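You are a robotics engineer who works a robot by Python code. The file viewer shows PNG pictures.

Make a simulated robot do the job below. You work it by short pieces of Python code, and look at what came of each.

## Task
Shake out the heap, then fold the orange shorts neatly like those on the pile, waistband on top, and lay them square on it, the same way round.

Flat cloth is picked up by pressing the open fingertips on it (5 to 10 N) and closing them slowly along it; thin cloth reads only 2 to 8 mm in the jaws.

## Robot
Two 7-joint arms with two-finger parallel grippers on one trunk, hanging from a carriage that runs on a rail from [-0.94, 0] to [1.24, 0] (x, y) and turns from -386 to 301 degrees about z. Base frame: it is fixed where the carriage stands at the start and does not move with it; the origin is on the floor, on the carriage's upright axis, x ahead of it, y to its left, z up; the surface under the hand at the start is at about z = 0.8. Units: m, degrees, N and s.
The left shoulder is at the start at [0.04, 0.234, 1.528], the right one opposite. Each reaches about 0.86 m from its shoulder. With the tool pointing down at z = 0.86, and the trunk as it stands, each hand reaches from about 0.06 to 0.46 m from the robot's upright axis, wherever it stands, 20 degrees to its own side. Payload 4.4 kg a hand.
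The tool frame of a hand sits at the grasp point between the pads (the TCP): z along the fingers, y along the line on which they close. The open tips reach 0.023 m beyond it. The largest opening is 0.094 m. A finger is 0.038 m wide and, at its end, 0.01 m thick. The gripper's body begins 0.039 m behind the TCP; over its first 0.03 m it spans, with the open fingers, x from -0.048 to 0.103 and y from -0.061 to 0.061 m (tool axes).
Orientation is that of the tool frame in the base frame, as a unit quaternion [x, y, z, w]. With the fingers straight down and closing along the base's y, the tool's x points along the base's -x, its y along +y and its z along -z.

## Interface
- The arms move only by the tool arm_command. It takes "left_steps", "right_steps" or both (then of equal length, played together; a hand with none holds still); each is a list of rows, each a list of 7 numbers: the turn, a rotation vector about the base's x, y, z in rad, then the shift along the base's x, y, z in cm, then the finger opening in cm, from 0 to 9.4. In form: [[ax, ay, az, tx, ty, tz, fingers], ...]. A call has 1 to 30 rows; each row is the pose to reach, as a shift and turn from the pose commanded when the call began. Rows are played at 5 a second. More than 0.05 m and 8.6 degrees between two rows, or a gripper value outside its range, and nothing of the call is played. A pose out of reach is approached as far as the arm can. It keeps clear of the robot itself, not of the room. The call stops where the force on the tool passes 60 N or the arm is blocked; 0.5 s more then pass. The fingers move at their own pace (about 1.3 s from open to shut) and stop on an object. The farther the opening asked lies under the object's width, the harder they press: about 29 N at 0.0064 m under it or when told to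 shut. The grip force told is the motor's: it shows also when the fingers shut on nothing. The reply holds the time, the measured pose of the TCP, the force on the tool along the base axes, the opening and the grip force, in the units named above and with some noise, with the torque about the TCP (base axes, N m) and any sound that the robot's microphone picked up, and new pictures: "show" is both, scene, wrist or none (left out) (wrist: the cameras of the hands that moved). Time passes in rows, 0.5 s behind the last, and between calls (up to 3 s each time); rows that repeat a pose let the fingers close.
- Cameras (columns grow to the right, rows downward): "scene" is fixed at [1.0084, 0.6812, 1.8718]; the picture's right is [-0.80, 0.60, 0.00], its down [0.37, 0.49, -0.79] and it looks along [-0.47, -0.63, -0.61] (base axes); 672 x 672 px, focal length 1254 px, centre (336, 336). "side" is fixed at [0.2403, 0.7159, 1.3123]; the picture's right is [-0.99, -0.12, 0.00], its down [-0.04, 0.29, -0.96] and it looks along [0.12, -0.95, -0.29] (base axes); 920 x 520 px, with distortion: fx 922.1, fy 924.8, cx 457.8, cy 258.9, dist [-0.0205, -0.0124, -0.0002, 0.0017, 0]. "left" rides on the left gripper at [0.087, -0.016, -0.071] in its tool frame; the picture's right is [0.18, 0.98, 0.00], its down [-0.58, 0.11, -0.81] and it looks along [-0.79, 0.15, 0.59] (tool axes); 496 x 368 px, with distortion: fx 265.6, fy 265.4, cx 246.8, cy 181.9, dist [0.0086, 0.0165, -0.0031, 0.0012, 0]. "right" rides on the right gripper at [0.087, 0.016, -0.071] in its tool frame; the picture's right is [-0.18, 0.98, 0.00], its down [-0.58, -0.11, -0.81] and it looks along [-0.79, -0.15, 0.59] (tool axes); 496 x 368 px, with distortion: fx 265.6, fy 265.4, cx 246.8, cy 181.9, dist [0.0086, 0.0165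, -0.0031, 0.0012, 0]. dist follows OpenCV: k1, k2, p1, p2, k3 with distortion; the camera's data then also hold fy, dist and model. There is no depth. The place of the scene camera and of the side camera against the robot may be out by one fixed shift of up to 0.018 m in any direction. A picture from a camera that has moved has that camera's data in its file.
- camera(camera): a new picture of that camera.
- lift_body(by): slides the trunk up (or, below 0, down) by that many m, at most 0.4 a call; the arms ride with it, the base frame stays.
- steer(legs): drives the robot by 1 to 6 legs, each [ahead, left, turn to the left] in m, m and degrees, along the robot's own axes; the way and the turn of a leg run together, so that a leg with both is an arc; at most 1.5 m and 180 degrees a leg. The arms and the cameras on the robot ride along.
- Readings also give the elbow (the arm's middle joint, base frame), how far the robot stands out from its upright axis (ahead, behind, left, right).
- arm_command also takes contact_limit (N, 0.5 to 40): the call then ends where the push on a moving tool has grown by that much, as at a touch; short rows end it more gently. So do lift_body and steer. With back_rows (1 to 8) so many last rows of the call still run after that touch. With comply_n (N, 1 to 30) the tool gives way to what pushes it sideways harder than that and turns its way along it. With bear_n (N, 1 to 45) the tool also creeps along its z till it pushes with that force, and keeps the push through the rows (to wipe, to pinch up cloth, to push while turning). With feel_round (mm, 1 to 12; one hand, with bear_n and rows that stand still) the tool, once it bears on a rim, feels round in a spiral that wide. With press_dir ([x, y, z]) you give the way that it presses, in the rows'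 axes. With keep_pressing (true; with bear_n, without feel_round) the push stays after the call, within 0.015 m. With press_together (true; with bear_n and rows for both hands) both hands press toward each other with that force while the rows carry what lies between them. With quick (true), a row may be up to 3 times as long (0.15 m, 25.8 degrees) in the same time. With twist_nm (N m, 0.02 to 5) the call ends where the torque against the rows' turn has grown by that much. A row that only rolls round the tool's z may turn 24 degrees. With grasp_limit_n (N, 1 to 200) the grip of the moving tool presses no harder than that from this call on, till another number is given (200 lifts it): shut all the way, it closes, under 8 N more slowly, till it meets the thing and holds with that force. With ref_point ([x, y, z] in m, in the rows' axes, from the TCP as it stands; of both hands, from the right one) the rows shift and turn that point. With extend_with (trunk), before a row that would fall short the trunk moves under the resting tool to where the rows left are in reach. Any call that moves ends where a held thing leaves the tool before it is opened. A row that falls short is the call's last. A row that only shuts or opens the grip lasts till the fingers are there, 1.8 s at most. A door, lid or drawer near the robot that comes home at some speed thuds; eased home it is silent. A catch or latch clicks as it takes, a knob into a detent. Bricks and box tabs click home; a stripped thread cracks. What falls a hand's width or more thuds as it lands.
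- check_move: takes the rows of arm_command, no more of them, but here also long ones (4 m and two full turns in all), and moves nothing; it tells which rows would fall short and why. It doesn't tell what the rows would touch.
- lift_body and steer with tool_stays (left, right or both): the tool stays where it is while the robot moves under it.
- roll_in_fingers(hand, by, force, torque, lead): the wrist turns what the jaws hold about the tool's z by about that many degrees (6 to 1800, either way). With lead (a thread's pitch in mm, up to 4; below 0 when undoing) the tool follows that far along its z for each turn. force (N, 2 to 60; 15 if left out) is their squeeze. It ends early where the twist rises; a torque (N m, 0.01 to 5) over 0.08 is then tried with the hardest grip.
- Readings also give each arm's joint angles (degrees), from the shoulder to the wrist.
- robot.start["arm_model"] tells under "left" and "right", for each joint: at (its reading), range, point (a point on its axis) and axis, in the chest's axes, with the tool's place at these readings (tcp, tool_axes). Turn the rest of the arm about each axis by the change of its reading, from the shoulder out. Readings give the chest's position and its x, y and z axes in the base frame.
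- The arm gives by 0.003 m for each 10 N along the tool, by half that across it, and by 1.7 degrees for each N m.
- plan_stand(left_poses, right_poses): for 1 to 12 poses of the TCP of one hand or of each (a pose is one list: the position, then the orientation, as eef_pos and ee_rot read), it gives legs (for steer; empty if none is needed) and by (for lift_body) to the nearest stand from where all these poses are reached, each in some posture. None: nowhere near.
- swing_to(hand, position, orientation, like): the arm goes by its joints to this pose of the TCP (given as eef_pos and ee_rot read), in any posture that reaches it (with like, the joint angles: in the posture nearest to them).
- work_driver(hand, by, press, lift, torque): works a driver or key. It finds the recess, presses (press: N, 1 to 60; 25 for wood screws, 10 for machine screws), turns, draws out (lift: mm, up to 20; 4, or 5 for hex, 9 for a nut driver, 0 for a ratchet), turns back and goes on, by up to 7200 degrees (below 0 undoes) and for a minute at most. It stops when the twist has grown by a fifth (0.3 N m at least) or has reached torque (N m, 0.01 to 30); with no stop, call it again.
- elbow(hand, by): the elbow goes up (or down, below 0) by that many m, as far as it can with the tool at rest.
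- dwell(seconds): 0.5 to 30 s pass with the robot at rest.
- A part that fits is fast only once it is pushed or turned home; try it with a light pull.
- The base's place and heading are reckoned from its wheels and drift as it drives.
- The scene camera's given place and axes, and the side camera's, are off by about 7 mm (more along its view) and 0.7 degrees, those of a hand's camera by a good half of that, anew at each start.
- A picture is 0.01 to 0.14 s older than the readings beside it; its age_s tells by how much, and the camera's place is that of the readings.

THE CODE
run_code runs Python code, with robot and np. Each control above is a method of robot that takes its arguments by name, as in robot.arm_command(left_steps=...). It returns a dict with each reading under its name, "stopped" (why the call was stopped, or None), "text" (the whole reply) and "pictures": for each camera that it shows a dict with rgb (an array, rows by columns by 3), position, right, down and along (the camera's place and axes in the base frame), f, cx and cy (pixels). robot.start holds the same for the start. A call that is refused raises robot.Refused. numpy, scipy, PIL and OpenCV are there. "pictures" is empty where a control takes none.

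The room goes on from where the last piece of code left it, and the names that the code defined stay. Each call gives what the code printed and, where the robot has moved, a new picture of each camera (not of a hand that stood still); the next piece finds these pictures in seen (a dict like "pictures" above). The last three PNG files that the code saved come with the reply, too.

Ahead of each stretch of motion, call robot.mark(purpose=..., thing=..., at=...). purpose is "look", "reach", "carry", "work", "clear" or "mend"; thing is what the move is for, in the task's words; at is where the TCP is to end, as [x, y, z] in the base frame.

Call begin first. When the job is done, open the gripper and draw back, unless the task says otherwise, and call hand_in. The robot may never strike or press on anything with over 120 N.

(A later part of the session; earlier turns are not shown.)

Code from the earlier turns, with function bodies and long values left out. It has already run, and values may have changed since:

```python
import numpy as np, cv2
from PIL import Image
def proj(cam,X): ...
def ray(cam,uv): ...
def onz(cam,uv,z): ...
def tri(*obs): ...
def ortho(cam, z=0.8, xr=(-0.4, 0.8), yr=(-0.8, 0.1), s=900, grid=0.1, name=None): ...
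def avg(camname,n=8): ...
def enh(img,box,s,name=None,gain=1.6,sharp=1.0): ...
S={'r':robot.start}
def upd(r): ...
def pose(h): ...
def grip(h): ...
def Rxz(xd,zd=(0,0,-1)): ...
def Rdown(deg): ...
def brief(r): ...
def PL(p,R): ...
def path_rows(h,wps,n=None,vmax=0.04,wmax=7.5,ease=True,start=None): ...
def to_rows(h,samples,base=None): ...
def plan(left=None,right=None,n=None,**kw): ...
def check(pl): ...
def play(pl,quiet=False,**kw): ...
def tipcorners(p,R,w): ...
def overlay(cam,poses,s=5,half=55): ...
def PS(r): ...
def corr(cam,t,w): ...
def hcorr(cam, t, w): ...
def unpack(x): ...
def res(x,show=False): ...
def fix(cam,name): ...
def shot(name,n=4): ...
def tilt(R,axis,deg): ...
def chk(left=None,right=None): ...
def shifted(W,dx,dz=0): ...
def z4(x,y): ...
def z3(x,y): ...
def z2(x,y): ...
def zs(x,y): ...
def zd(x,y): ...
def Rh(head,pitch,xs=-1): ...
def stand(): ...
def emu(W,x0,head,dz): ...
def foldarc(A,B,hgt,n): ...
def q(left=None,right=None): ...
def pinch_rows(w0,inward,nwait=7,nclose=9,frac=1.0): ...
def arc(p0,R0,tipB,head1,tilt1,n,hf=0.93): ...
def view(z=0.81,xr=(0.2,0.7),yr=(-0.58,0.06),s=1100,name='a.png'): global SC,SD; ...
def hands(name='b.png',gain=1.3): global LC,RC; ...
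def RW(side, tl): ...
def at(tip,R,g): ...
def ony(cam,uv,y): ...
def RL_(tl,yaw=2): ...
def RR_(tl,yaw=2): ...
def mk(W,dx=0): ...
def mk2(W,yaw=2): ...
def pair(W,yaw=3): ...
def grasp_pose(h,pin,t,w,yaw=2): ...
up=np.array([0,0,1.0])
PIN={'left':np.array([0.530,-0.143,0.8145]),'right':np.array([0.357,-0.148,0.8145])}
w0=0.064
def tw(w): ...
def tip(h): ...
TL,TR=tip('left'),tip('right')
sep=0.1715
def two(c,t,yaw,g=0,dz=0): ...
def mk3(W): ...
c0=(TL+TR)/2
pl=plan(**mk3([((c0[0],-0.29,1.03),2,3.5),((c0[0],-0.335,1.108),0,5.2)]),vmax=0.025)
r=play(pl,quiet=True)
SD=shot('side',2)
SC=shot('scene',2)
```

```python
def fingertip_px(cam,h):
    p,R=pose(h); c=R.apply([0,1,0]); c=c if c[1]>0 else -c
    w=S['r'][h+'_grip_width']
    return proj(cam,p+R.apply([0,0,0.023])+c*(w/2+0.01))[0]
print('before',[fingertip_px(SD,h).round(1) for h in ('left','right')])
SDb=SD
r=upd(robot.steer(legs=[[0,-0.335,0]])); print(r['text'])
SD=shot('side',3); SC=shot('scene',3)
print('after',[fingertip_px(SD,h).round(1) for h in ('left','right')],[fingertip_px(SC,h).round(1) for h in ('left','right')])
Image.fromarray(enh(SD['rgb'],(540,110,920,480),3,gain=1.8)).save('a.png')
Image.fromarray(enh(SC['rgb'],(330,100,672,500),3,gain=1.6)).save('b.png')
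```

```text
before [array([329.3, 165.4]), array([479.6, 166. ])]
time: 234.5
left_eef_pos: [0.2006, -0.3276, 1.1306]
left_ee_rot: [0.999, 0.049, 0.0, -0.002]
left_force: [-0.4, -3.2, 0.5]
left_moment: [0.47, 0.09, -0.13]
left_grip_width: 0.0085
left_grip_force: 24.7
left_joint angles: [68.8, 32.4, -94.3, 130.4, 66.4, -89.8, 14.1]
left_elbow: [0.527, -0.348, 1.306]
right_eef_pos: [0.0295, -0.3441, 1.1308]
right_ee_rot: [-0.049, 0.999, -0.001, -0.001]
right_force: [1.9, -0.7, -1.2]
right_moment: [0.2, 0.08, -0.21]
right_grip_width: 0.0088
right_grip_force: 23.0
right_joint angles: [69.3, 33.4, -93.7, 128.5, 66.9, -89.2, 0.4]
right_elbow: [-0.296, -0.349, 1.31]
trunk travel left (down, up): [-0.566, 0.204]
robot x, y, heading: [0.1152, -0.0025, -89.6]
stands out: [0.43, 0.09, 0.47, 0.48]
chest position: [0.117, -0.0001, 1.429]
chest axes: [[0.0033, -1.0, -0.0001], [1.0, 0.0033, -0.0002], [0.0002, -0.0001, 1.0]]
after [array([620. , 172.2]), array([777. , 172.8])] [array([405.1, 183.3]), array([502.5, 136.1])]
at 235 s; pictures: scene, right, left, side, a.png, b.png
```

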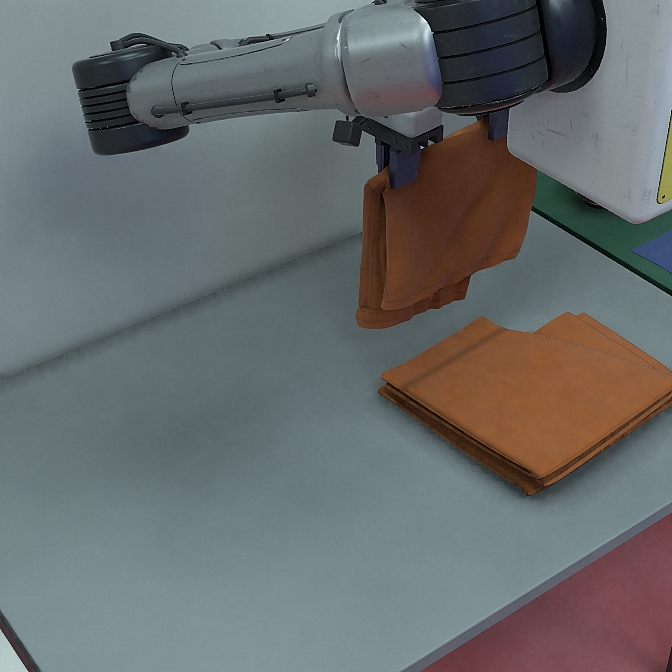

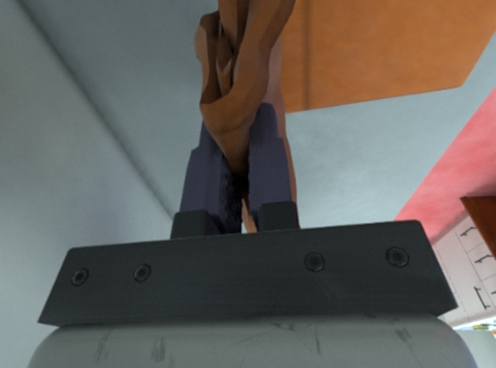

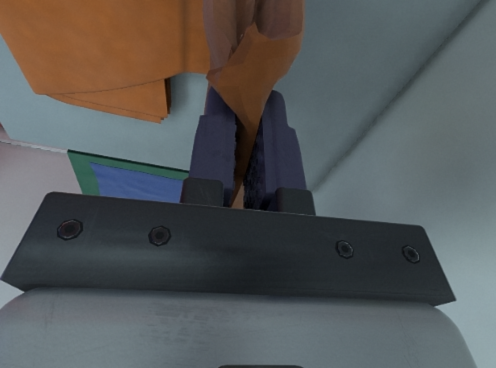

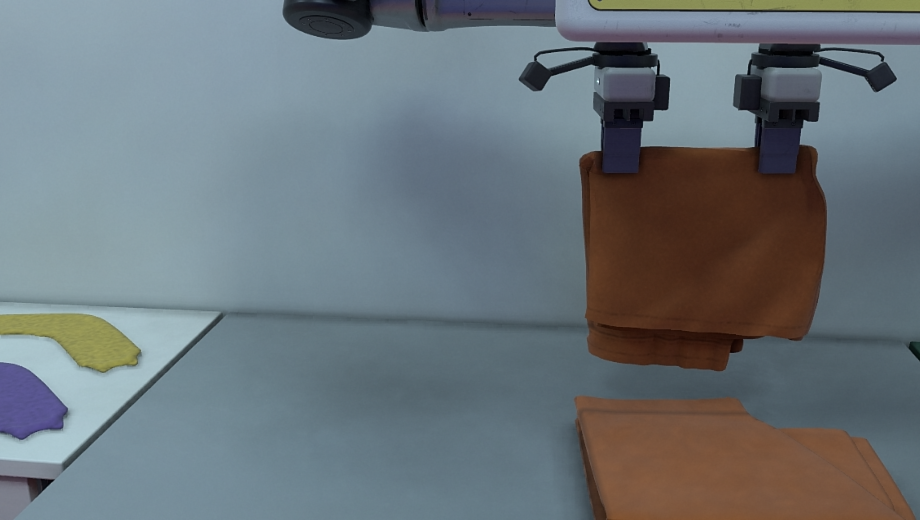

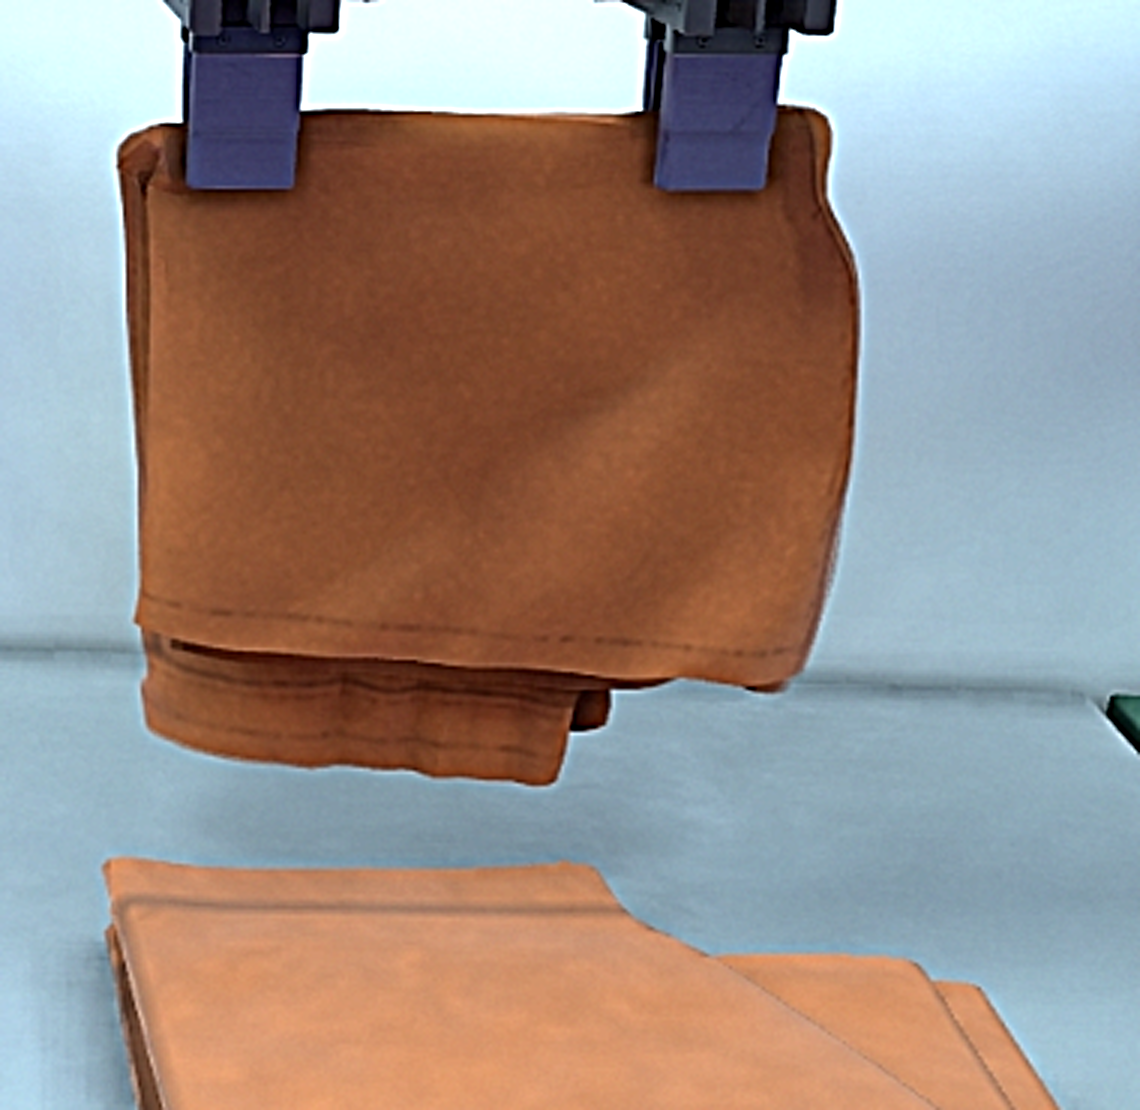

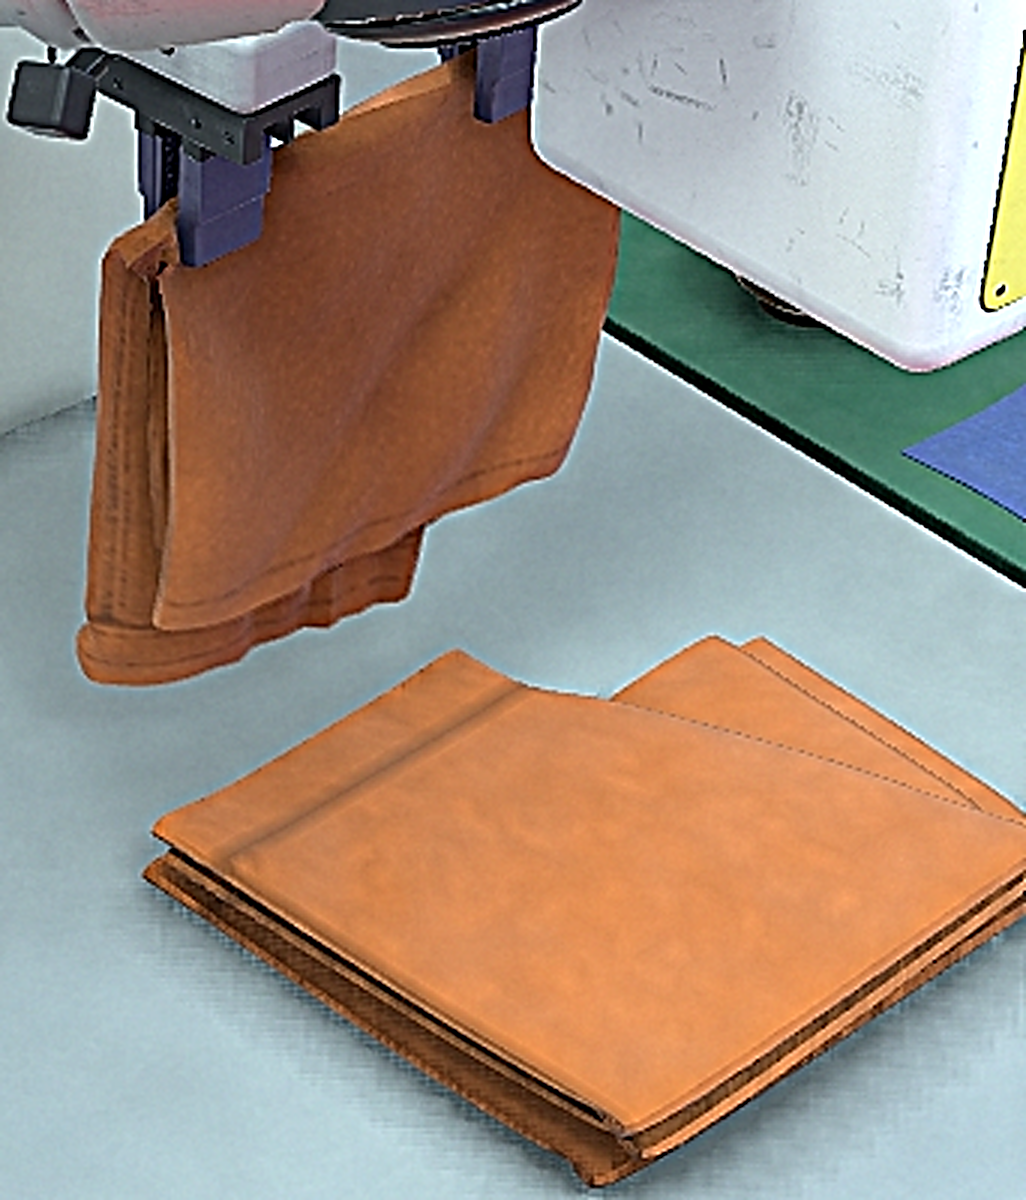

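```python
for nm,a,b in [('waist open',(466,299),(725.7,371)),('waist fold',(357,323),(589,352)),('waist mid',(410,320),(655,366)),('hem in',(381.7,308.7),(585.7,317)),('hem out',(515,257.7),(807.7,336)),('nose+x',(365,184),(580,161)),
               ('B',(381.5,376.5),(575.5,397.5)),('A',(482.5,316.5),(738,398.5)),('F',(568,312),(846,431))]:
    X,e=tri((SC,a),(SD,b)); print(nm,X.round(3),e)
print(tip('left'),tip('right'))
LC=shot('left',3); RC=shot('right',3)
a=ortho(LC,z=0.842,xr=(-0.12,0.3),yr=(-0.38,0.02),s=1700,grid=0.05); b=ortho(RC,z=0.842,xr=(-0.12,0.3),yr=(-0.38,0.02),s=1700,grid=0.05)
Image.fromarray(np.clip(np.hstack([a,b])*1.4,0,255).astype(np.uint8)).save('a.png')
```

```text
waist open [ 0.063 -0.338  0.866] [0.0012 0.0012]
waist fold [ 0.222 -0.378  0.869] [0.0019 0.0019]
waist mid [ 0.145 -0.357  0.858] [0.0035 0.0035]
hem in [ 0.23  -0.314  0.936] [0.0004 0.0004]
hem out [-0.02  -0.331  0.911] [0.0079 0.0079]
nose+x [ 0.244 -0.333  1.115] [0.0011 0.0011]
B [ 0.239 -0.301  0.84 ] [0.001 0.001]
A [ 0.049 -0.317  0.841] [0.0004 0.0004]
F [-0.058 -0.259  0.835] [0.0002 0.0002]
[ 0.20059549 -0.32750813  1.10760018] [ 0.02945632 -0.34414819  1.10780009]
at 236 s; pictures: a.png
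```

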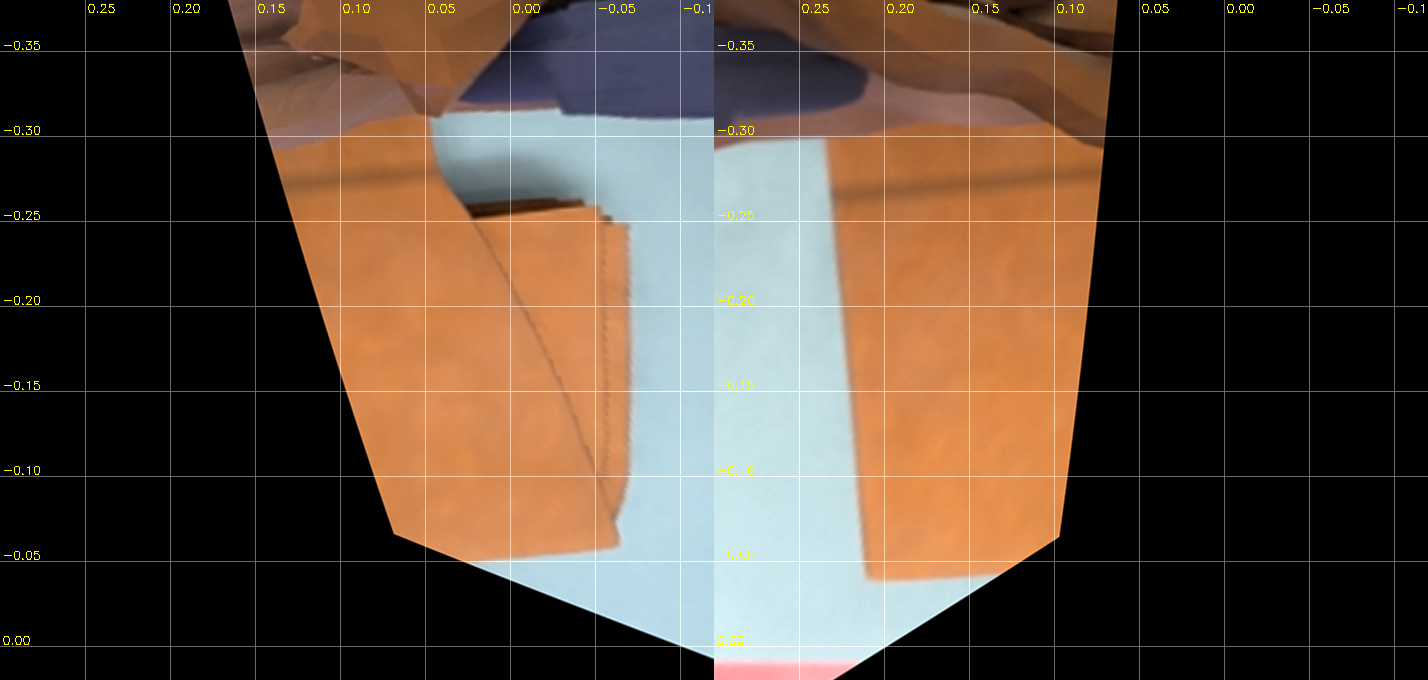

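```python
sep=float(np.linalg.norm(tip('left')-tip('right'))); print(sep); sep=0.1715
robot.mark(purpose='carry',thing='orange shorts',at=[0.171,-0.048,0.880])
W=[((0.118,-0.328,1.082),6,5.5),((0.113,-0.270,1.014),28,5.5),((0.100,-0.170,0.936),47,5.5),((0.088,-0.088,0.875),58,5.3)]
pl=plan(**mk3(W),vmax=0.02); print(len(pl['left'])); ck=check(pl)
assert 'every row' in ck['text']
r=play(pl)
SC=shot('scene',3); SD=shot('side',3)
a=ortho(SC,z=0.855,xr=(-0.12,0.3),yr=(-0.40,0.02),s=1700,grid=0.05); b=ortho(SD,z=0.855,xr=(-0.12,0.3),yr=(-0.40,0.02),s=1700,grid=0.05)
Image.fromarray(np.clip(np.hstack([a,b])*1.4,0,255).astype(np.uint8)).save('a.png')
LC=shot('left',3); RC=shot('right',3)
Image.fromarray(np.hstack([enh(LC['rgb'],(0,0,496,260),1.8,gain=1.3),enh(RC['rgb'],(0,0,496,260),1.8,gain=1.3)])).save('b.png')
Image.fromarray(enh(SC['rgb'],(350,270,672,540),4,gain=1.6)).save('c.png')
```

```text
0.1719463554678493
23
every row is in reach
time: 240.7
left_eef_pos: [0.1733, -0.0615, 0.8876]
left_ee_rot: [0.875, 0.039, -0.024, 0.482]
left_force: [-1.1, 0.9, -3.4]
left_moment: [0.12, 0.1, 0.14]
left_grip_width: 0.0082
left_grip_force: 23.4
left_joint angles: [1.7, 22.0, -111.2, 99.5, -60.0, -100.5, 26.5]
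left_elbow: [0.465, -0.038, 1.071]
right_eef_pos: [0.0023, -0.0768, 0.8871]
right_ee_rot: [-0.042, 0.875, -0.482, -0.022]
right_force: [0.4, -2.6, -2.4]
right_moment: [-0.02, -0.26, 0.08]
right_grip_width: 0.0082
right_grip_force: 21.4
right_joint angles: [4.9, 29.9, -113.2, 104.1, -59.5, -99.4, 19.7]
right_elbow: [-0.279, -0.058, 1.09]
left joints allow a turn about the tool's z of: [210.0, -150.0]
right joints allow a turn about the tool's z of: [160.0, -200.0]
trunk travel left (down, up): [-0.566, 0.204]
robot x, y, heading: [0.1147, -0.0024, -89.6]
stands out: [0.28, 0.14, 0.42, 0.47]
chest position: [0.1166, -0.0004, 1.429]
chest axes: [[0.0034, -1.0, 0.0003], [1.0, 0.0034, 0.0], [0.0, 0.0003, 1.0]]
at 241 s; pictures: scene, right, left, side, a.png, b.png, c.png
```

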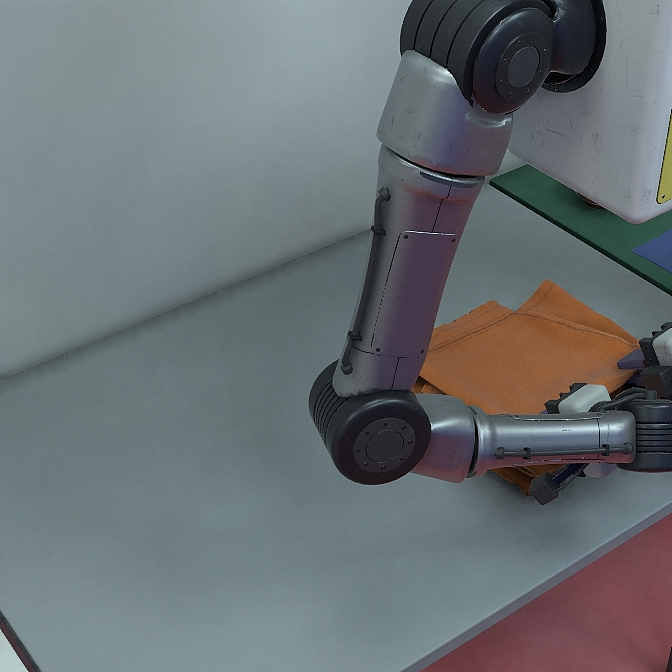

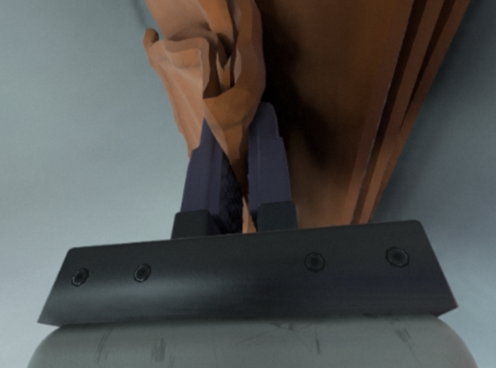

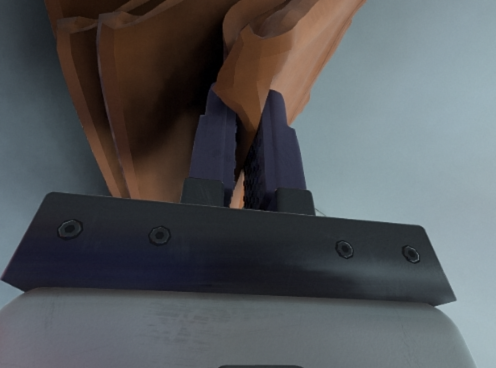

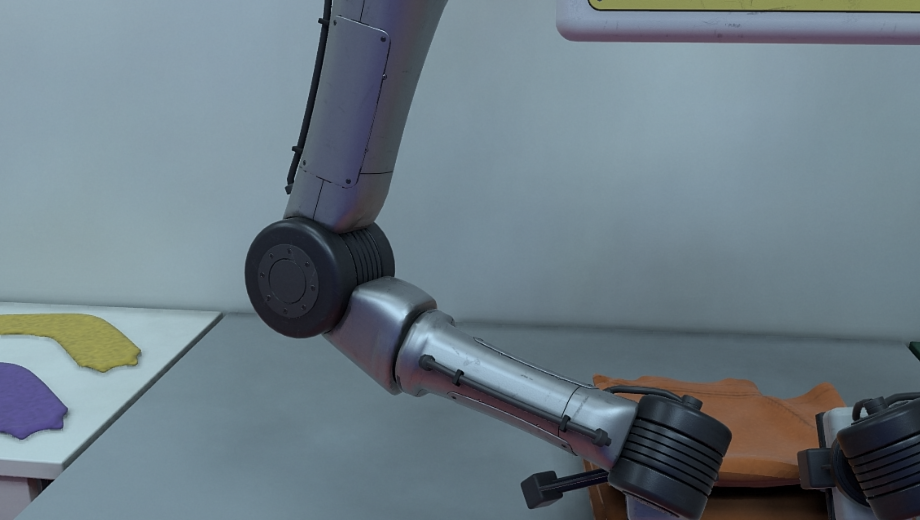

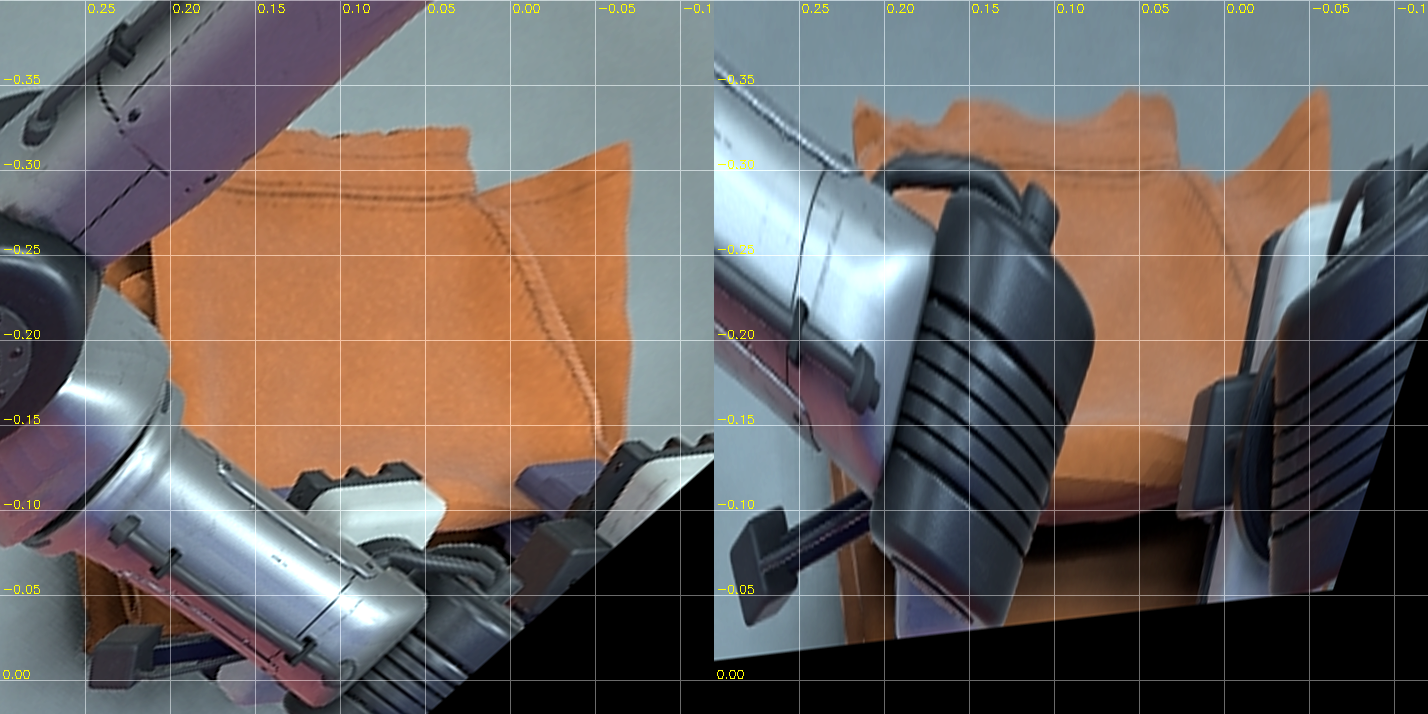

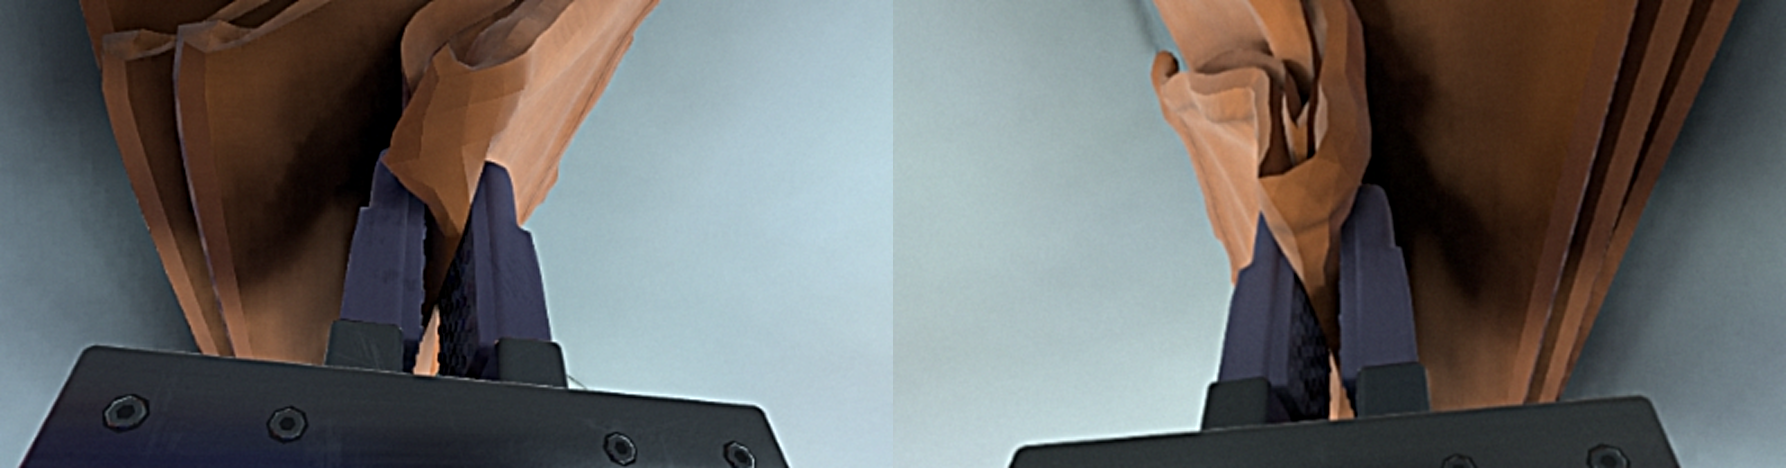

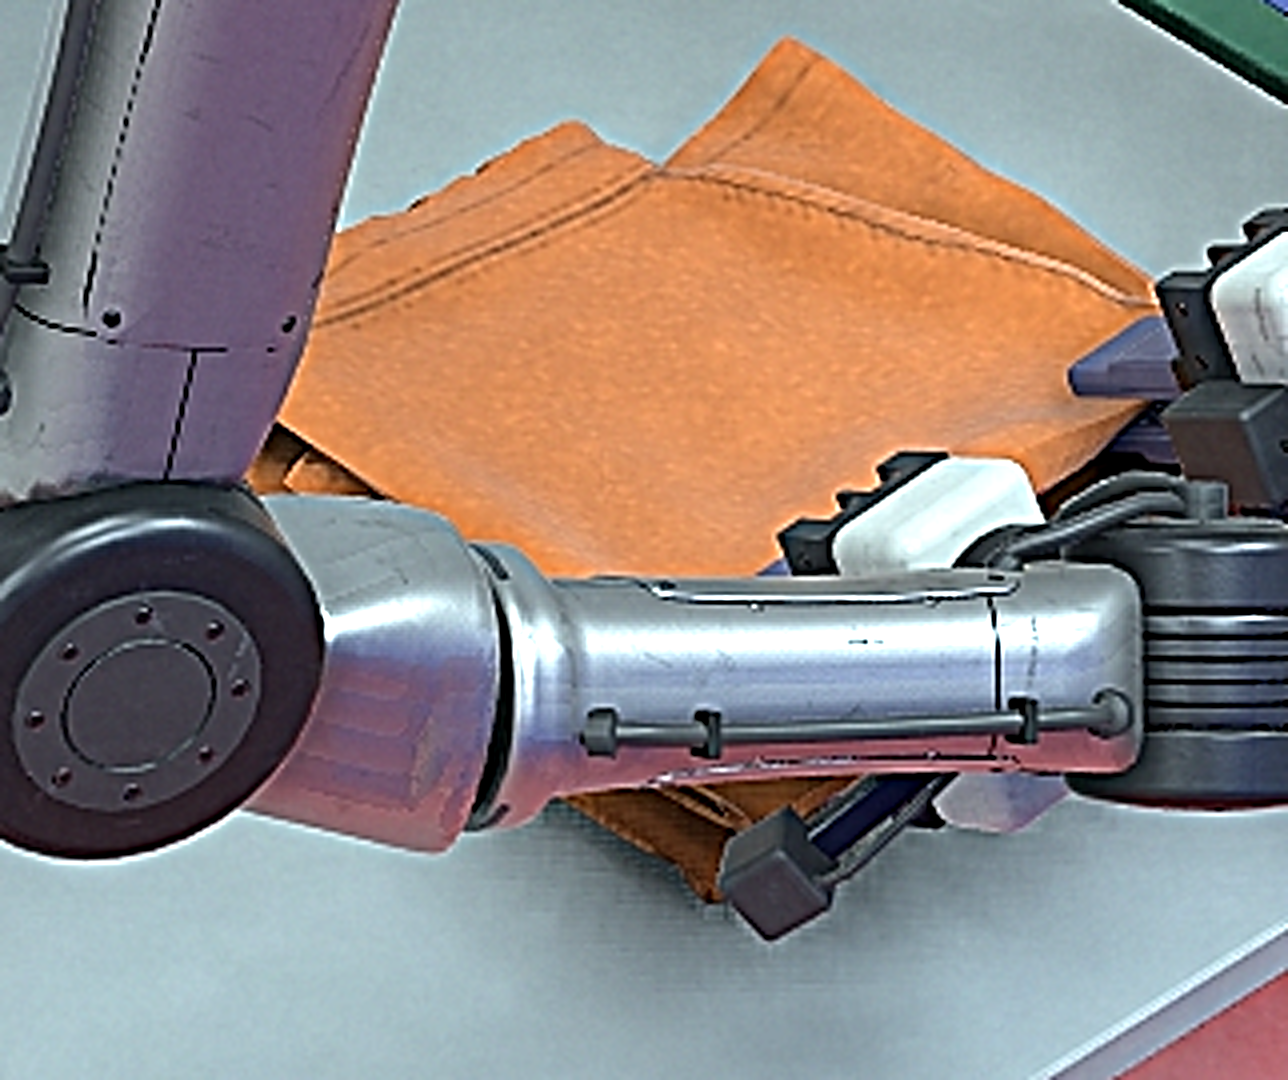

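```python
Image.fromarray(enh(SD['rgb'],(570,360,870,520),5,gain=1.7)).save('a.png')
for nm,a,b in [('waist open',(495,300.5),(751,381)),('band seam',(514.5,312.5),(762,395.5)),('hem out',(547.5,279.5),(829,383))]:
    X,e=tri((SC,a),(SD,b)); print(nm,X.round(3),e)
for z in (0.85,0.86,0.87): print(z,onz(SD,(593,377),z).round(3))
print(tip('left'),tip('right'))
# overlay pile outline in the hand cameras
from PIL import ImageDraw
out=np.array([[0.239,-0.301,0.841],[0.210,-0.038,0.841],[-0.063,-0.058,0.841],[-0.058,-0.259,0.836],[0.02,-0.25,0.838],[0.049,-0.317,0.841],[0.239,-0.301,0.841]])
def over(cam,box,s,gain=1.6):
    im=Image.fromarray(enh(cam['rgb'],box,s,gain=gain)); d=ImageDraw.Draw(im)
    for a,b in zip(out[:-1],out[1:]):
        P=[]
        for t in np.linspace(0,1,30):
            uv,dep=proj(cam,a+(b-a)*t)
            if dep>0.03 and -100<uv[0]<1100 and -100<uv[1]<800: P.append(((uv[0]-box[0]+0.5)*s,(uv[1]-box[1]+0.5)*s))
        if len(P)>1: d.line(P,fill=(0,255,0),width=1)
    return np.array(im)
Image.fromarray(np.hstack([over(LC,(0,0,400,220),2.2,2.0),over(RC,(96,0,496,220),2.2,2.0)])).save('b.png')
```

```text
waist open [ 0.039 -0.307  0.869] [0.0001 0.0001]
band seam [ 0.032 -0.274  0.866] [0.0004 0.0004]
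hem out [-0.043 -0.291  0.878] [0.0003 0.0003]
0.85 [ 0.218 -0.34   0.85 ]
0.86 [ 0.218 -0.318  0.86 ]
0.87 [ 0.219 -0.295  0.87 ]
[ 0.17319871 -0.08094266  0.87531291] [ 0.00234571 -0.09623917  0.87480706]
at 241 s; pictures: a.png, b.png
```

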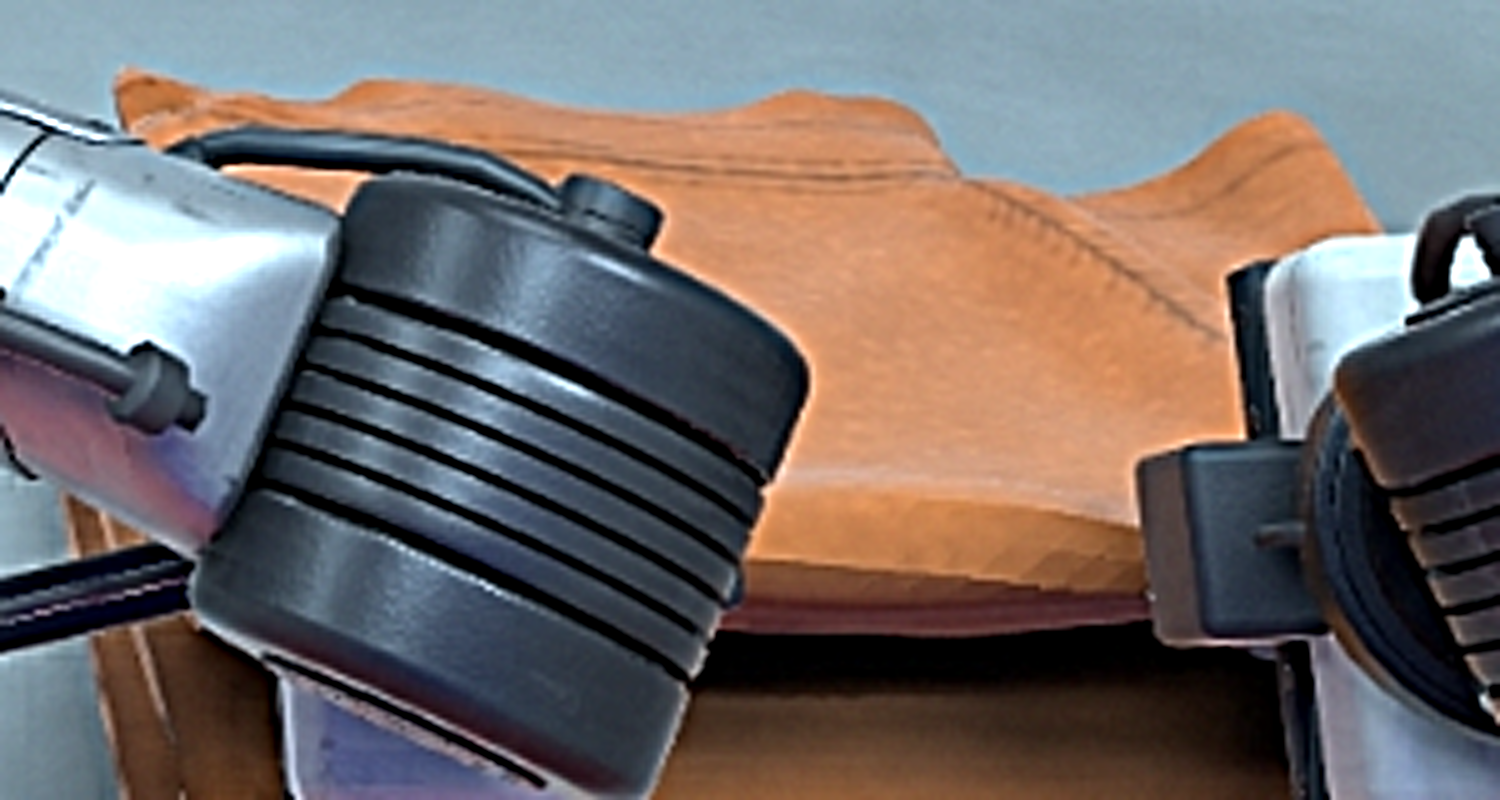

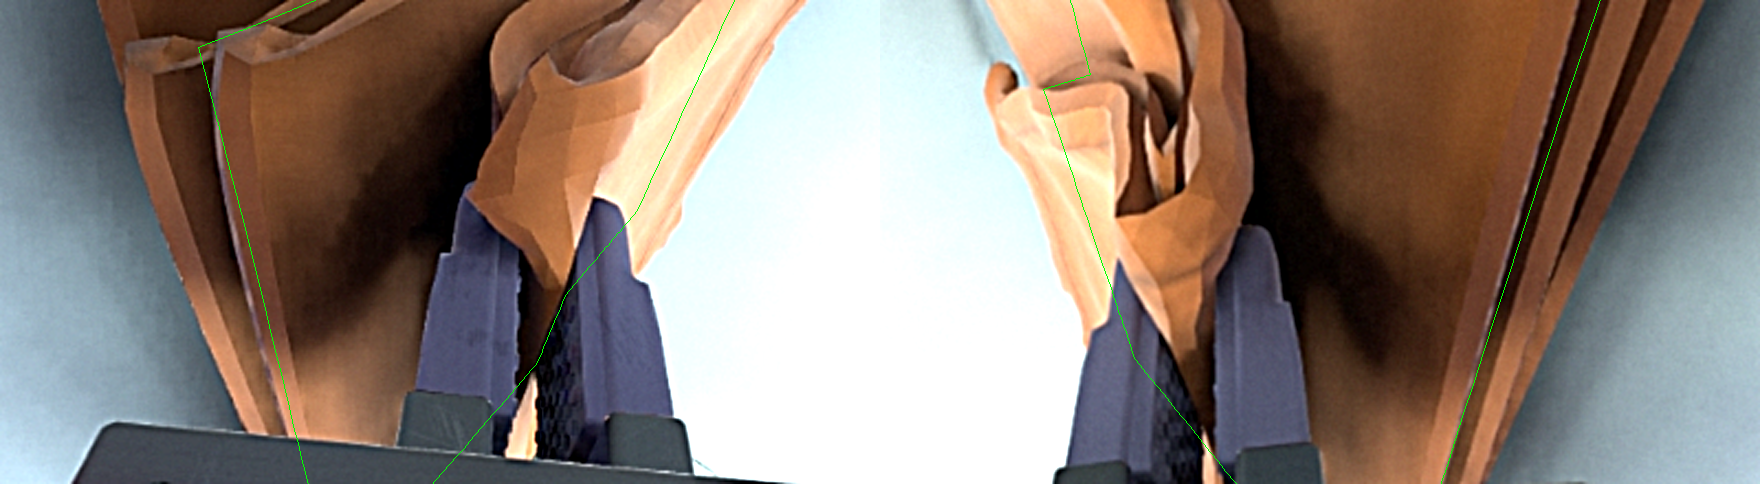

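```python
yaw=5.3
pa=plan(**mk3([((0.084,-0.079,0.866),62,yaw)]),n=3)
def rel(low,t,g,gc=None):   # pose from the lower pad's tip
    c=np.array([0,-np.cos(np.radians(t)),np.sin(np.radians(t))])
    return two(np.array(low)+c*g/2,t,yaw,g if gc is None else gc)
low=np.array([0.084,-0.079+0.0019,0.866-0.0036])
seq=[rel(low-np.array([0,0,dz]),62,g,gc) for dz,g,gc in [(0.001,0.009,0.02),(0.003,0.016,0.032),(0.005,0.028,0.042),(0.005,0.038,0.042),(0.005,0.042,0.042)]]
o=dict(left=[a for a,b in seq],right=[b for a,b in seq])
w1=rel(low+np.array([-0.005,0.06,-0.005]),62,0.042); w2=rel(low+np.array([-0.006,0.075,0.03]),52,0.042)
w3=(at((0.24,-0.03,0.985),RL_(15,yaw),0.05),at((-0.07,-0.055,0.985),RR_(15,yaw),0.05))
pb={h:o[h]+path_rows(h,[w1[i],w2[i],w3[i]],n=18,vmax=0.018,start=o[h][-1]) for i,h in enumerate(('left','right'))}
for s in pb['left']: print((s[0]+s[1].apply([0,0,0.023])).round(3),round(s[2],3))
ck=check({h:pa[h]+pb[h] for h in pa})
```

```text
[ 0.169 -0.071  0.865] 0.02
[ 0.169 -0.073  0.866] 0.032
[ 0.169 -0.076  0.87 ] 0.042
[ 0.169 -0.078  0.874] 0.042
[ 0.169 -0.079  0.876] 0.042
[ 0.169 -0.075  0.876] 0.042
[ 0.168 -0.066  0.876] 0.042
[ 0.167 -0.052  0.876] 0.042
[ 0.166 -0.039  0.876] 0.042
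[ 0.165 -0.025  0.876] 0.042
[ 0.164 -0.017  0.883] 0.042
[ 0.164 -0.012  0.894] 0.042
[ 0.163 -0.008  0.906] 0.042
[ 0.17  -0.009  0.915] 0.043
[ 0.179 -0.012  0.924] 0.044
[ 0.188 -0.015  0.932] 0.045
[ 0.196 -0.018  0.941] 0.045
[ 0.205 -0.02   0.949] 0.046
[ 0.214 -0.023  0.958] 0.047
[ 0.223 -0.025  0.967] 0.048
[ 0.231 -0.028  0.976] 0.049
[ 0.237 -0.029  0.982] 0.05
[ 0.24  -0.03   0.985] 0.05
right hand would fall short: row 26 (row 26: joint 4 at its end (1 is at the shoulder); short by 0.007 m and 2.0 degrees; the last pose is in reach with the trunk moved by 0.05 m; with extend_with the robot looks for a place from which the rows are in reach)
at 241 s; pictures: scene, side
```

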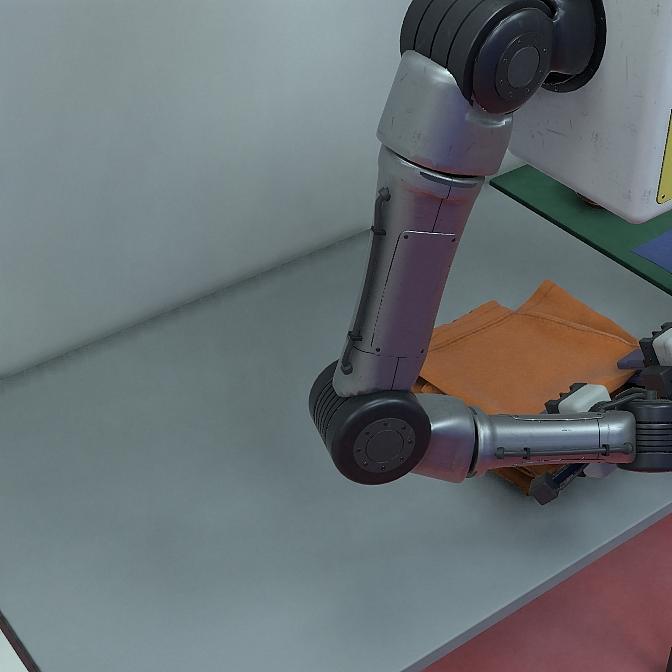

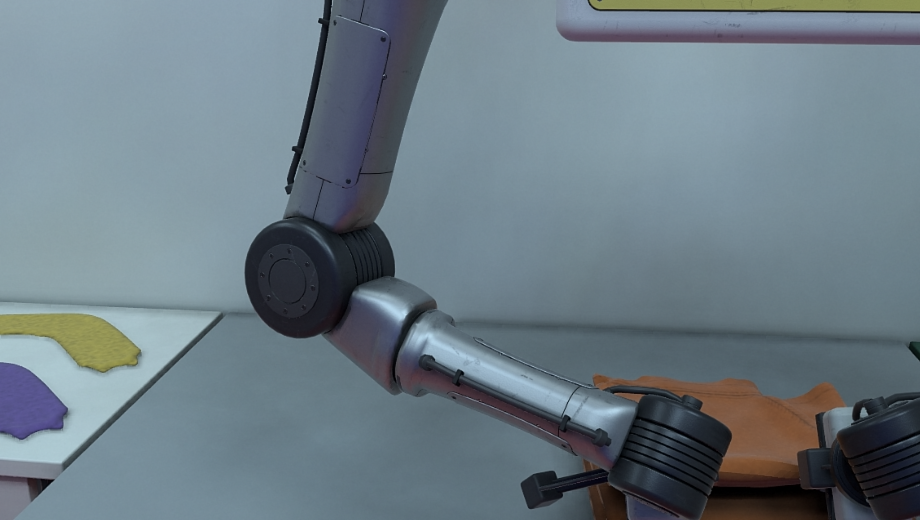

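```python
seq=[rel(low-np.array([0,0,dz]),62,g,gc) for dz,g,gc in [(0.001,0.014,0.02),(0.003,0.026,0.032),(0.004,0.038,0.042),(0.005,0.042,0.042)]]
o=dict(left=[a for a,b in seq],right=[b for a,b in seq])
w3=(at((0.20,-0.03,0.965),RL_(15,yaw),0.05),at((-0.03,-0.055,0.965),RR_(15,yaw),0.05))
pb={h:o[h]+path_rows(h,[w1[i],w2[i],w3[i]],n=16,vmax=0.018,start=o[h][-1]) for i,h in enumerate(('left','right'))}
ck=check({h:pa[h]+pb[h] for h in pa}); assert 'every row' in ck['text']
r=play(pa,quiet=True); print(r['left_force'],r['right_force'],r['stopped'])
robot.mark(purpose='clear',thing='orange shorts',at=[float(v) for v in w3[0][0]])
r=play(pb)
SC=shot('scene',3); SD=shot('side',3); LC=shot('left',3); RC=shot('right',3)
Image.fromarray(over(SD,(550,350,920,520),4,1.7)).save('a.png')
Image.fromarray(np.hstack([over(LC,(0,0,496,300),1.8,1.4),over(RC,(0,0,496,300),1.8,1.4)])).save('b.png')
Image.fromarray(over(SC,(350,260,672,530),4)).save('c.png')
```

```text
every row is in reach
[-1.2, 1.4, -2.1] [0.5, -2.4, -1.1] None
time: 246.7
left_eef_pos: [0.1999, -0.024, 0.987]
left_ee_rot: [0.991, 0.045, -0.008, 0.128]
left_force: [0.5, -1.5, -3.1]
left_moment: [0.37, 0.15, -0.02]
left_grip_width: 0.0493
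left_grip_force: 0.0
left_joint angles: [-11.0, 32.3, -90.3, 135.3, -26.4, -101.5, -0.4]
left_elbow: [0.525, 0.025, 1.102]
right_eef_pos: [-0.0307, -0.049, 0.987]
right_ee_rot: [-0.045, 0.991, -0.129, -0.008]
right_force: [1.0, -0.6, -1.2]
right_moment: [0.26, 0.1, -0.23]
right_grip_width: 0.0493
right_grip_force: 0.2
right_joint angles: [0.2, 44.0, -97.6, 140.3, -20.0, -97.9, -2.1]
right_elbow: [-0.355, -0.039, 1.137]
left joints allow a turn about the tool's z of: [240.0, -230.0]
right joints allow a turn about the tool's z of: [250.0, -220.0]
trunk travel left (down, up): [-0.566, 0.204]
robot x, y, heading: [0.1147, -0.0025, -89.6]
stands out: [0.28, 0.09, 0.47, 0.54]
chest position: [0.1166, -0.0003, 1.4285]
chest axes: [[0.0034, -1.0, 0.0001], [1.0, 0.0034, 0.0], [0.0, 0.0001, 1.0]]
at 247 s; pictures: scene, right, left, side, a.png, b.png, c.png
```

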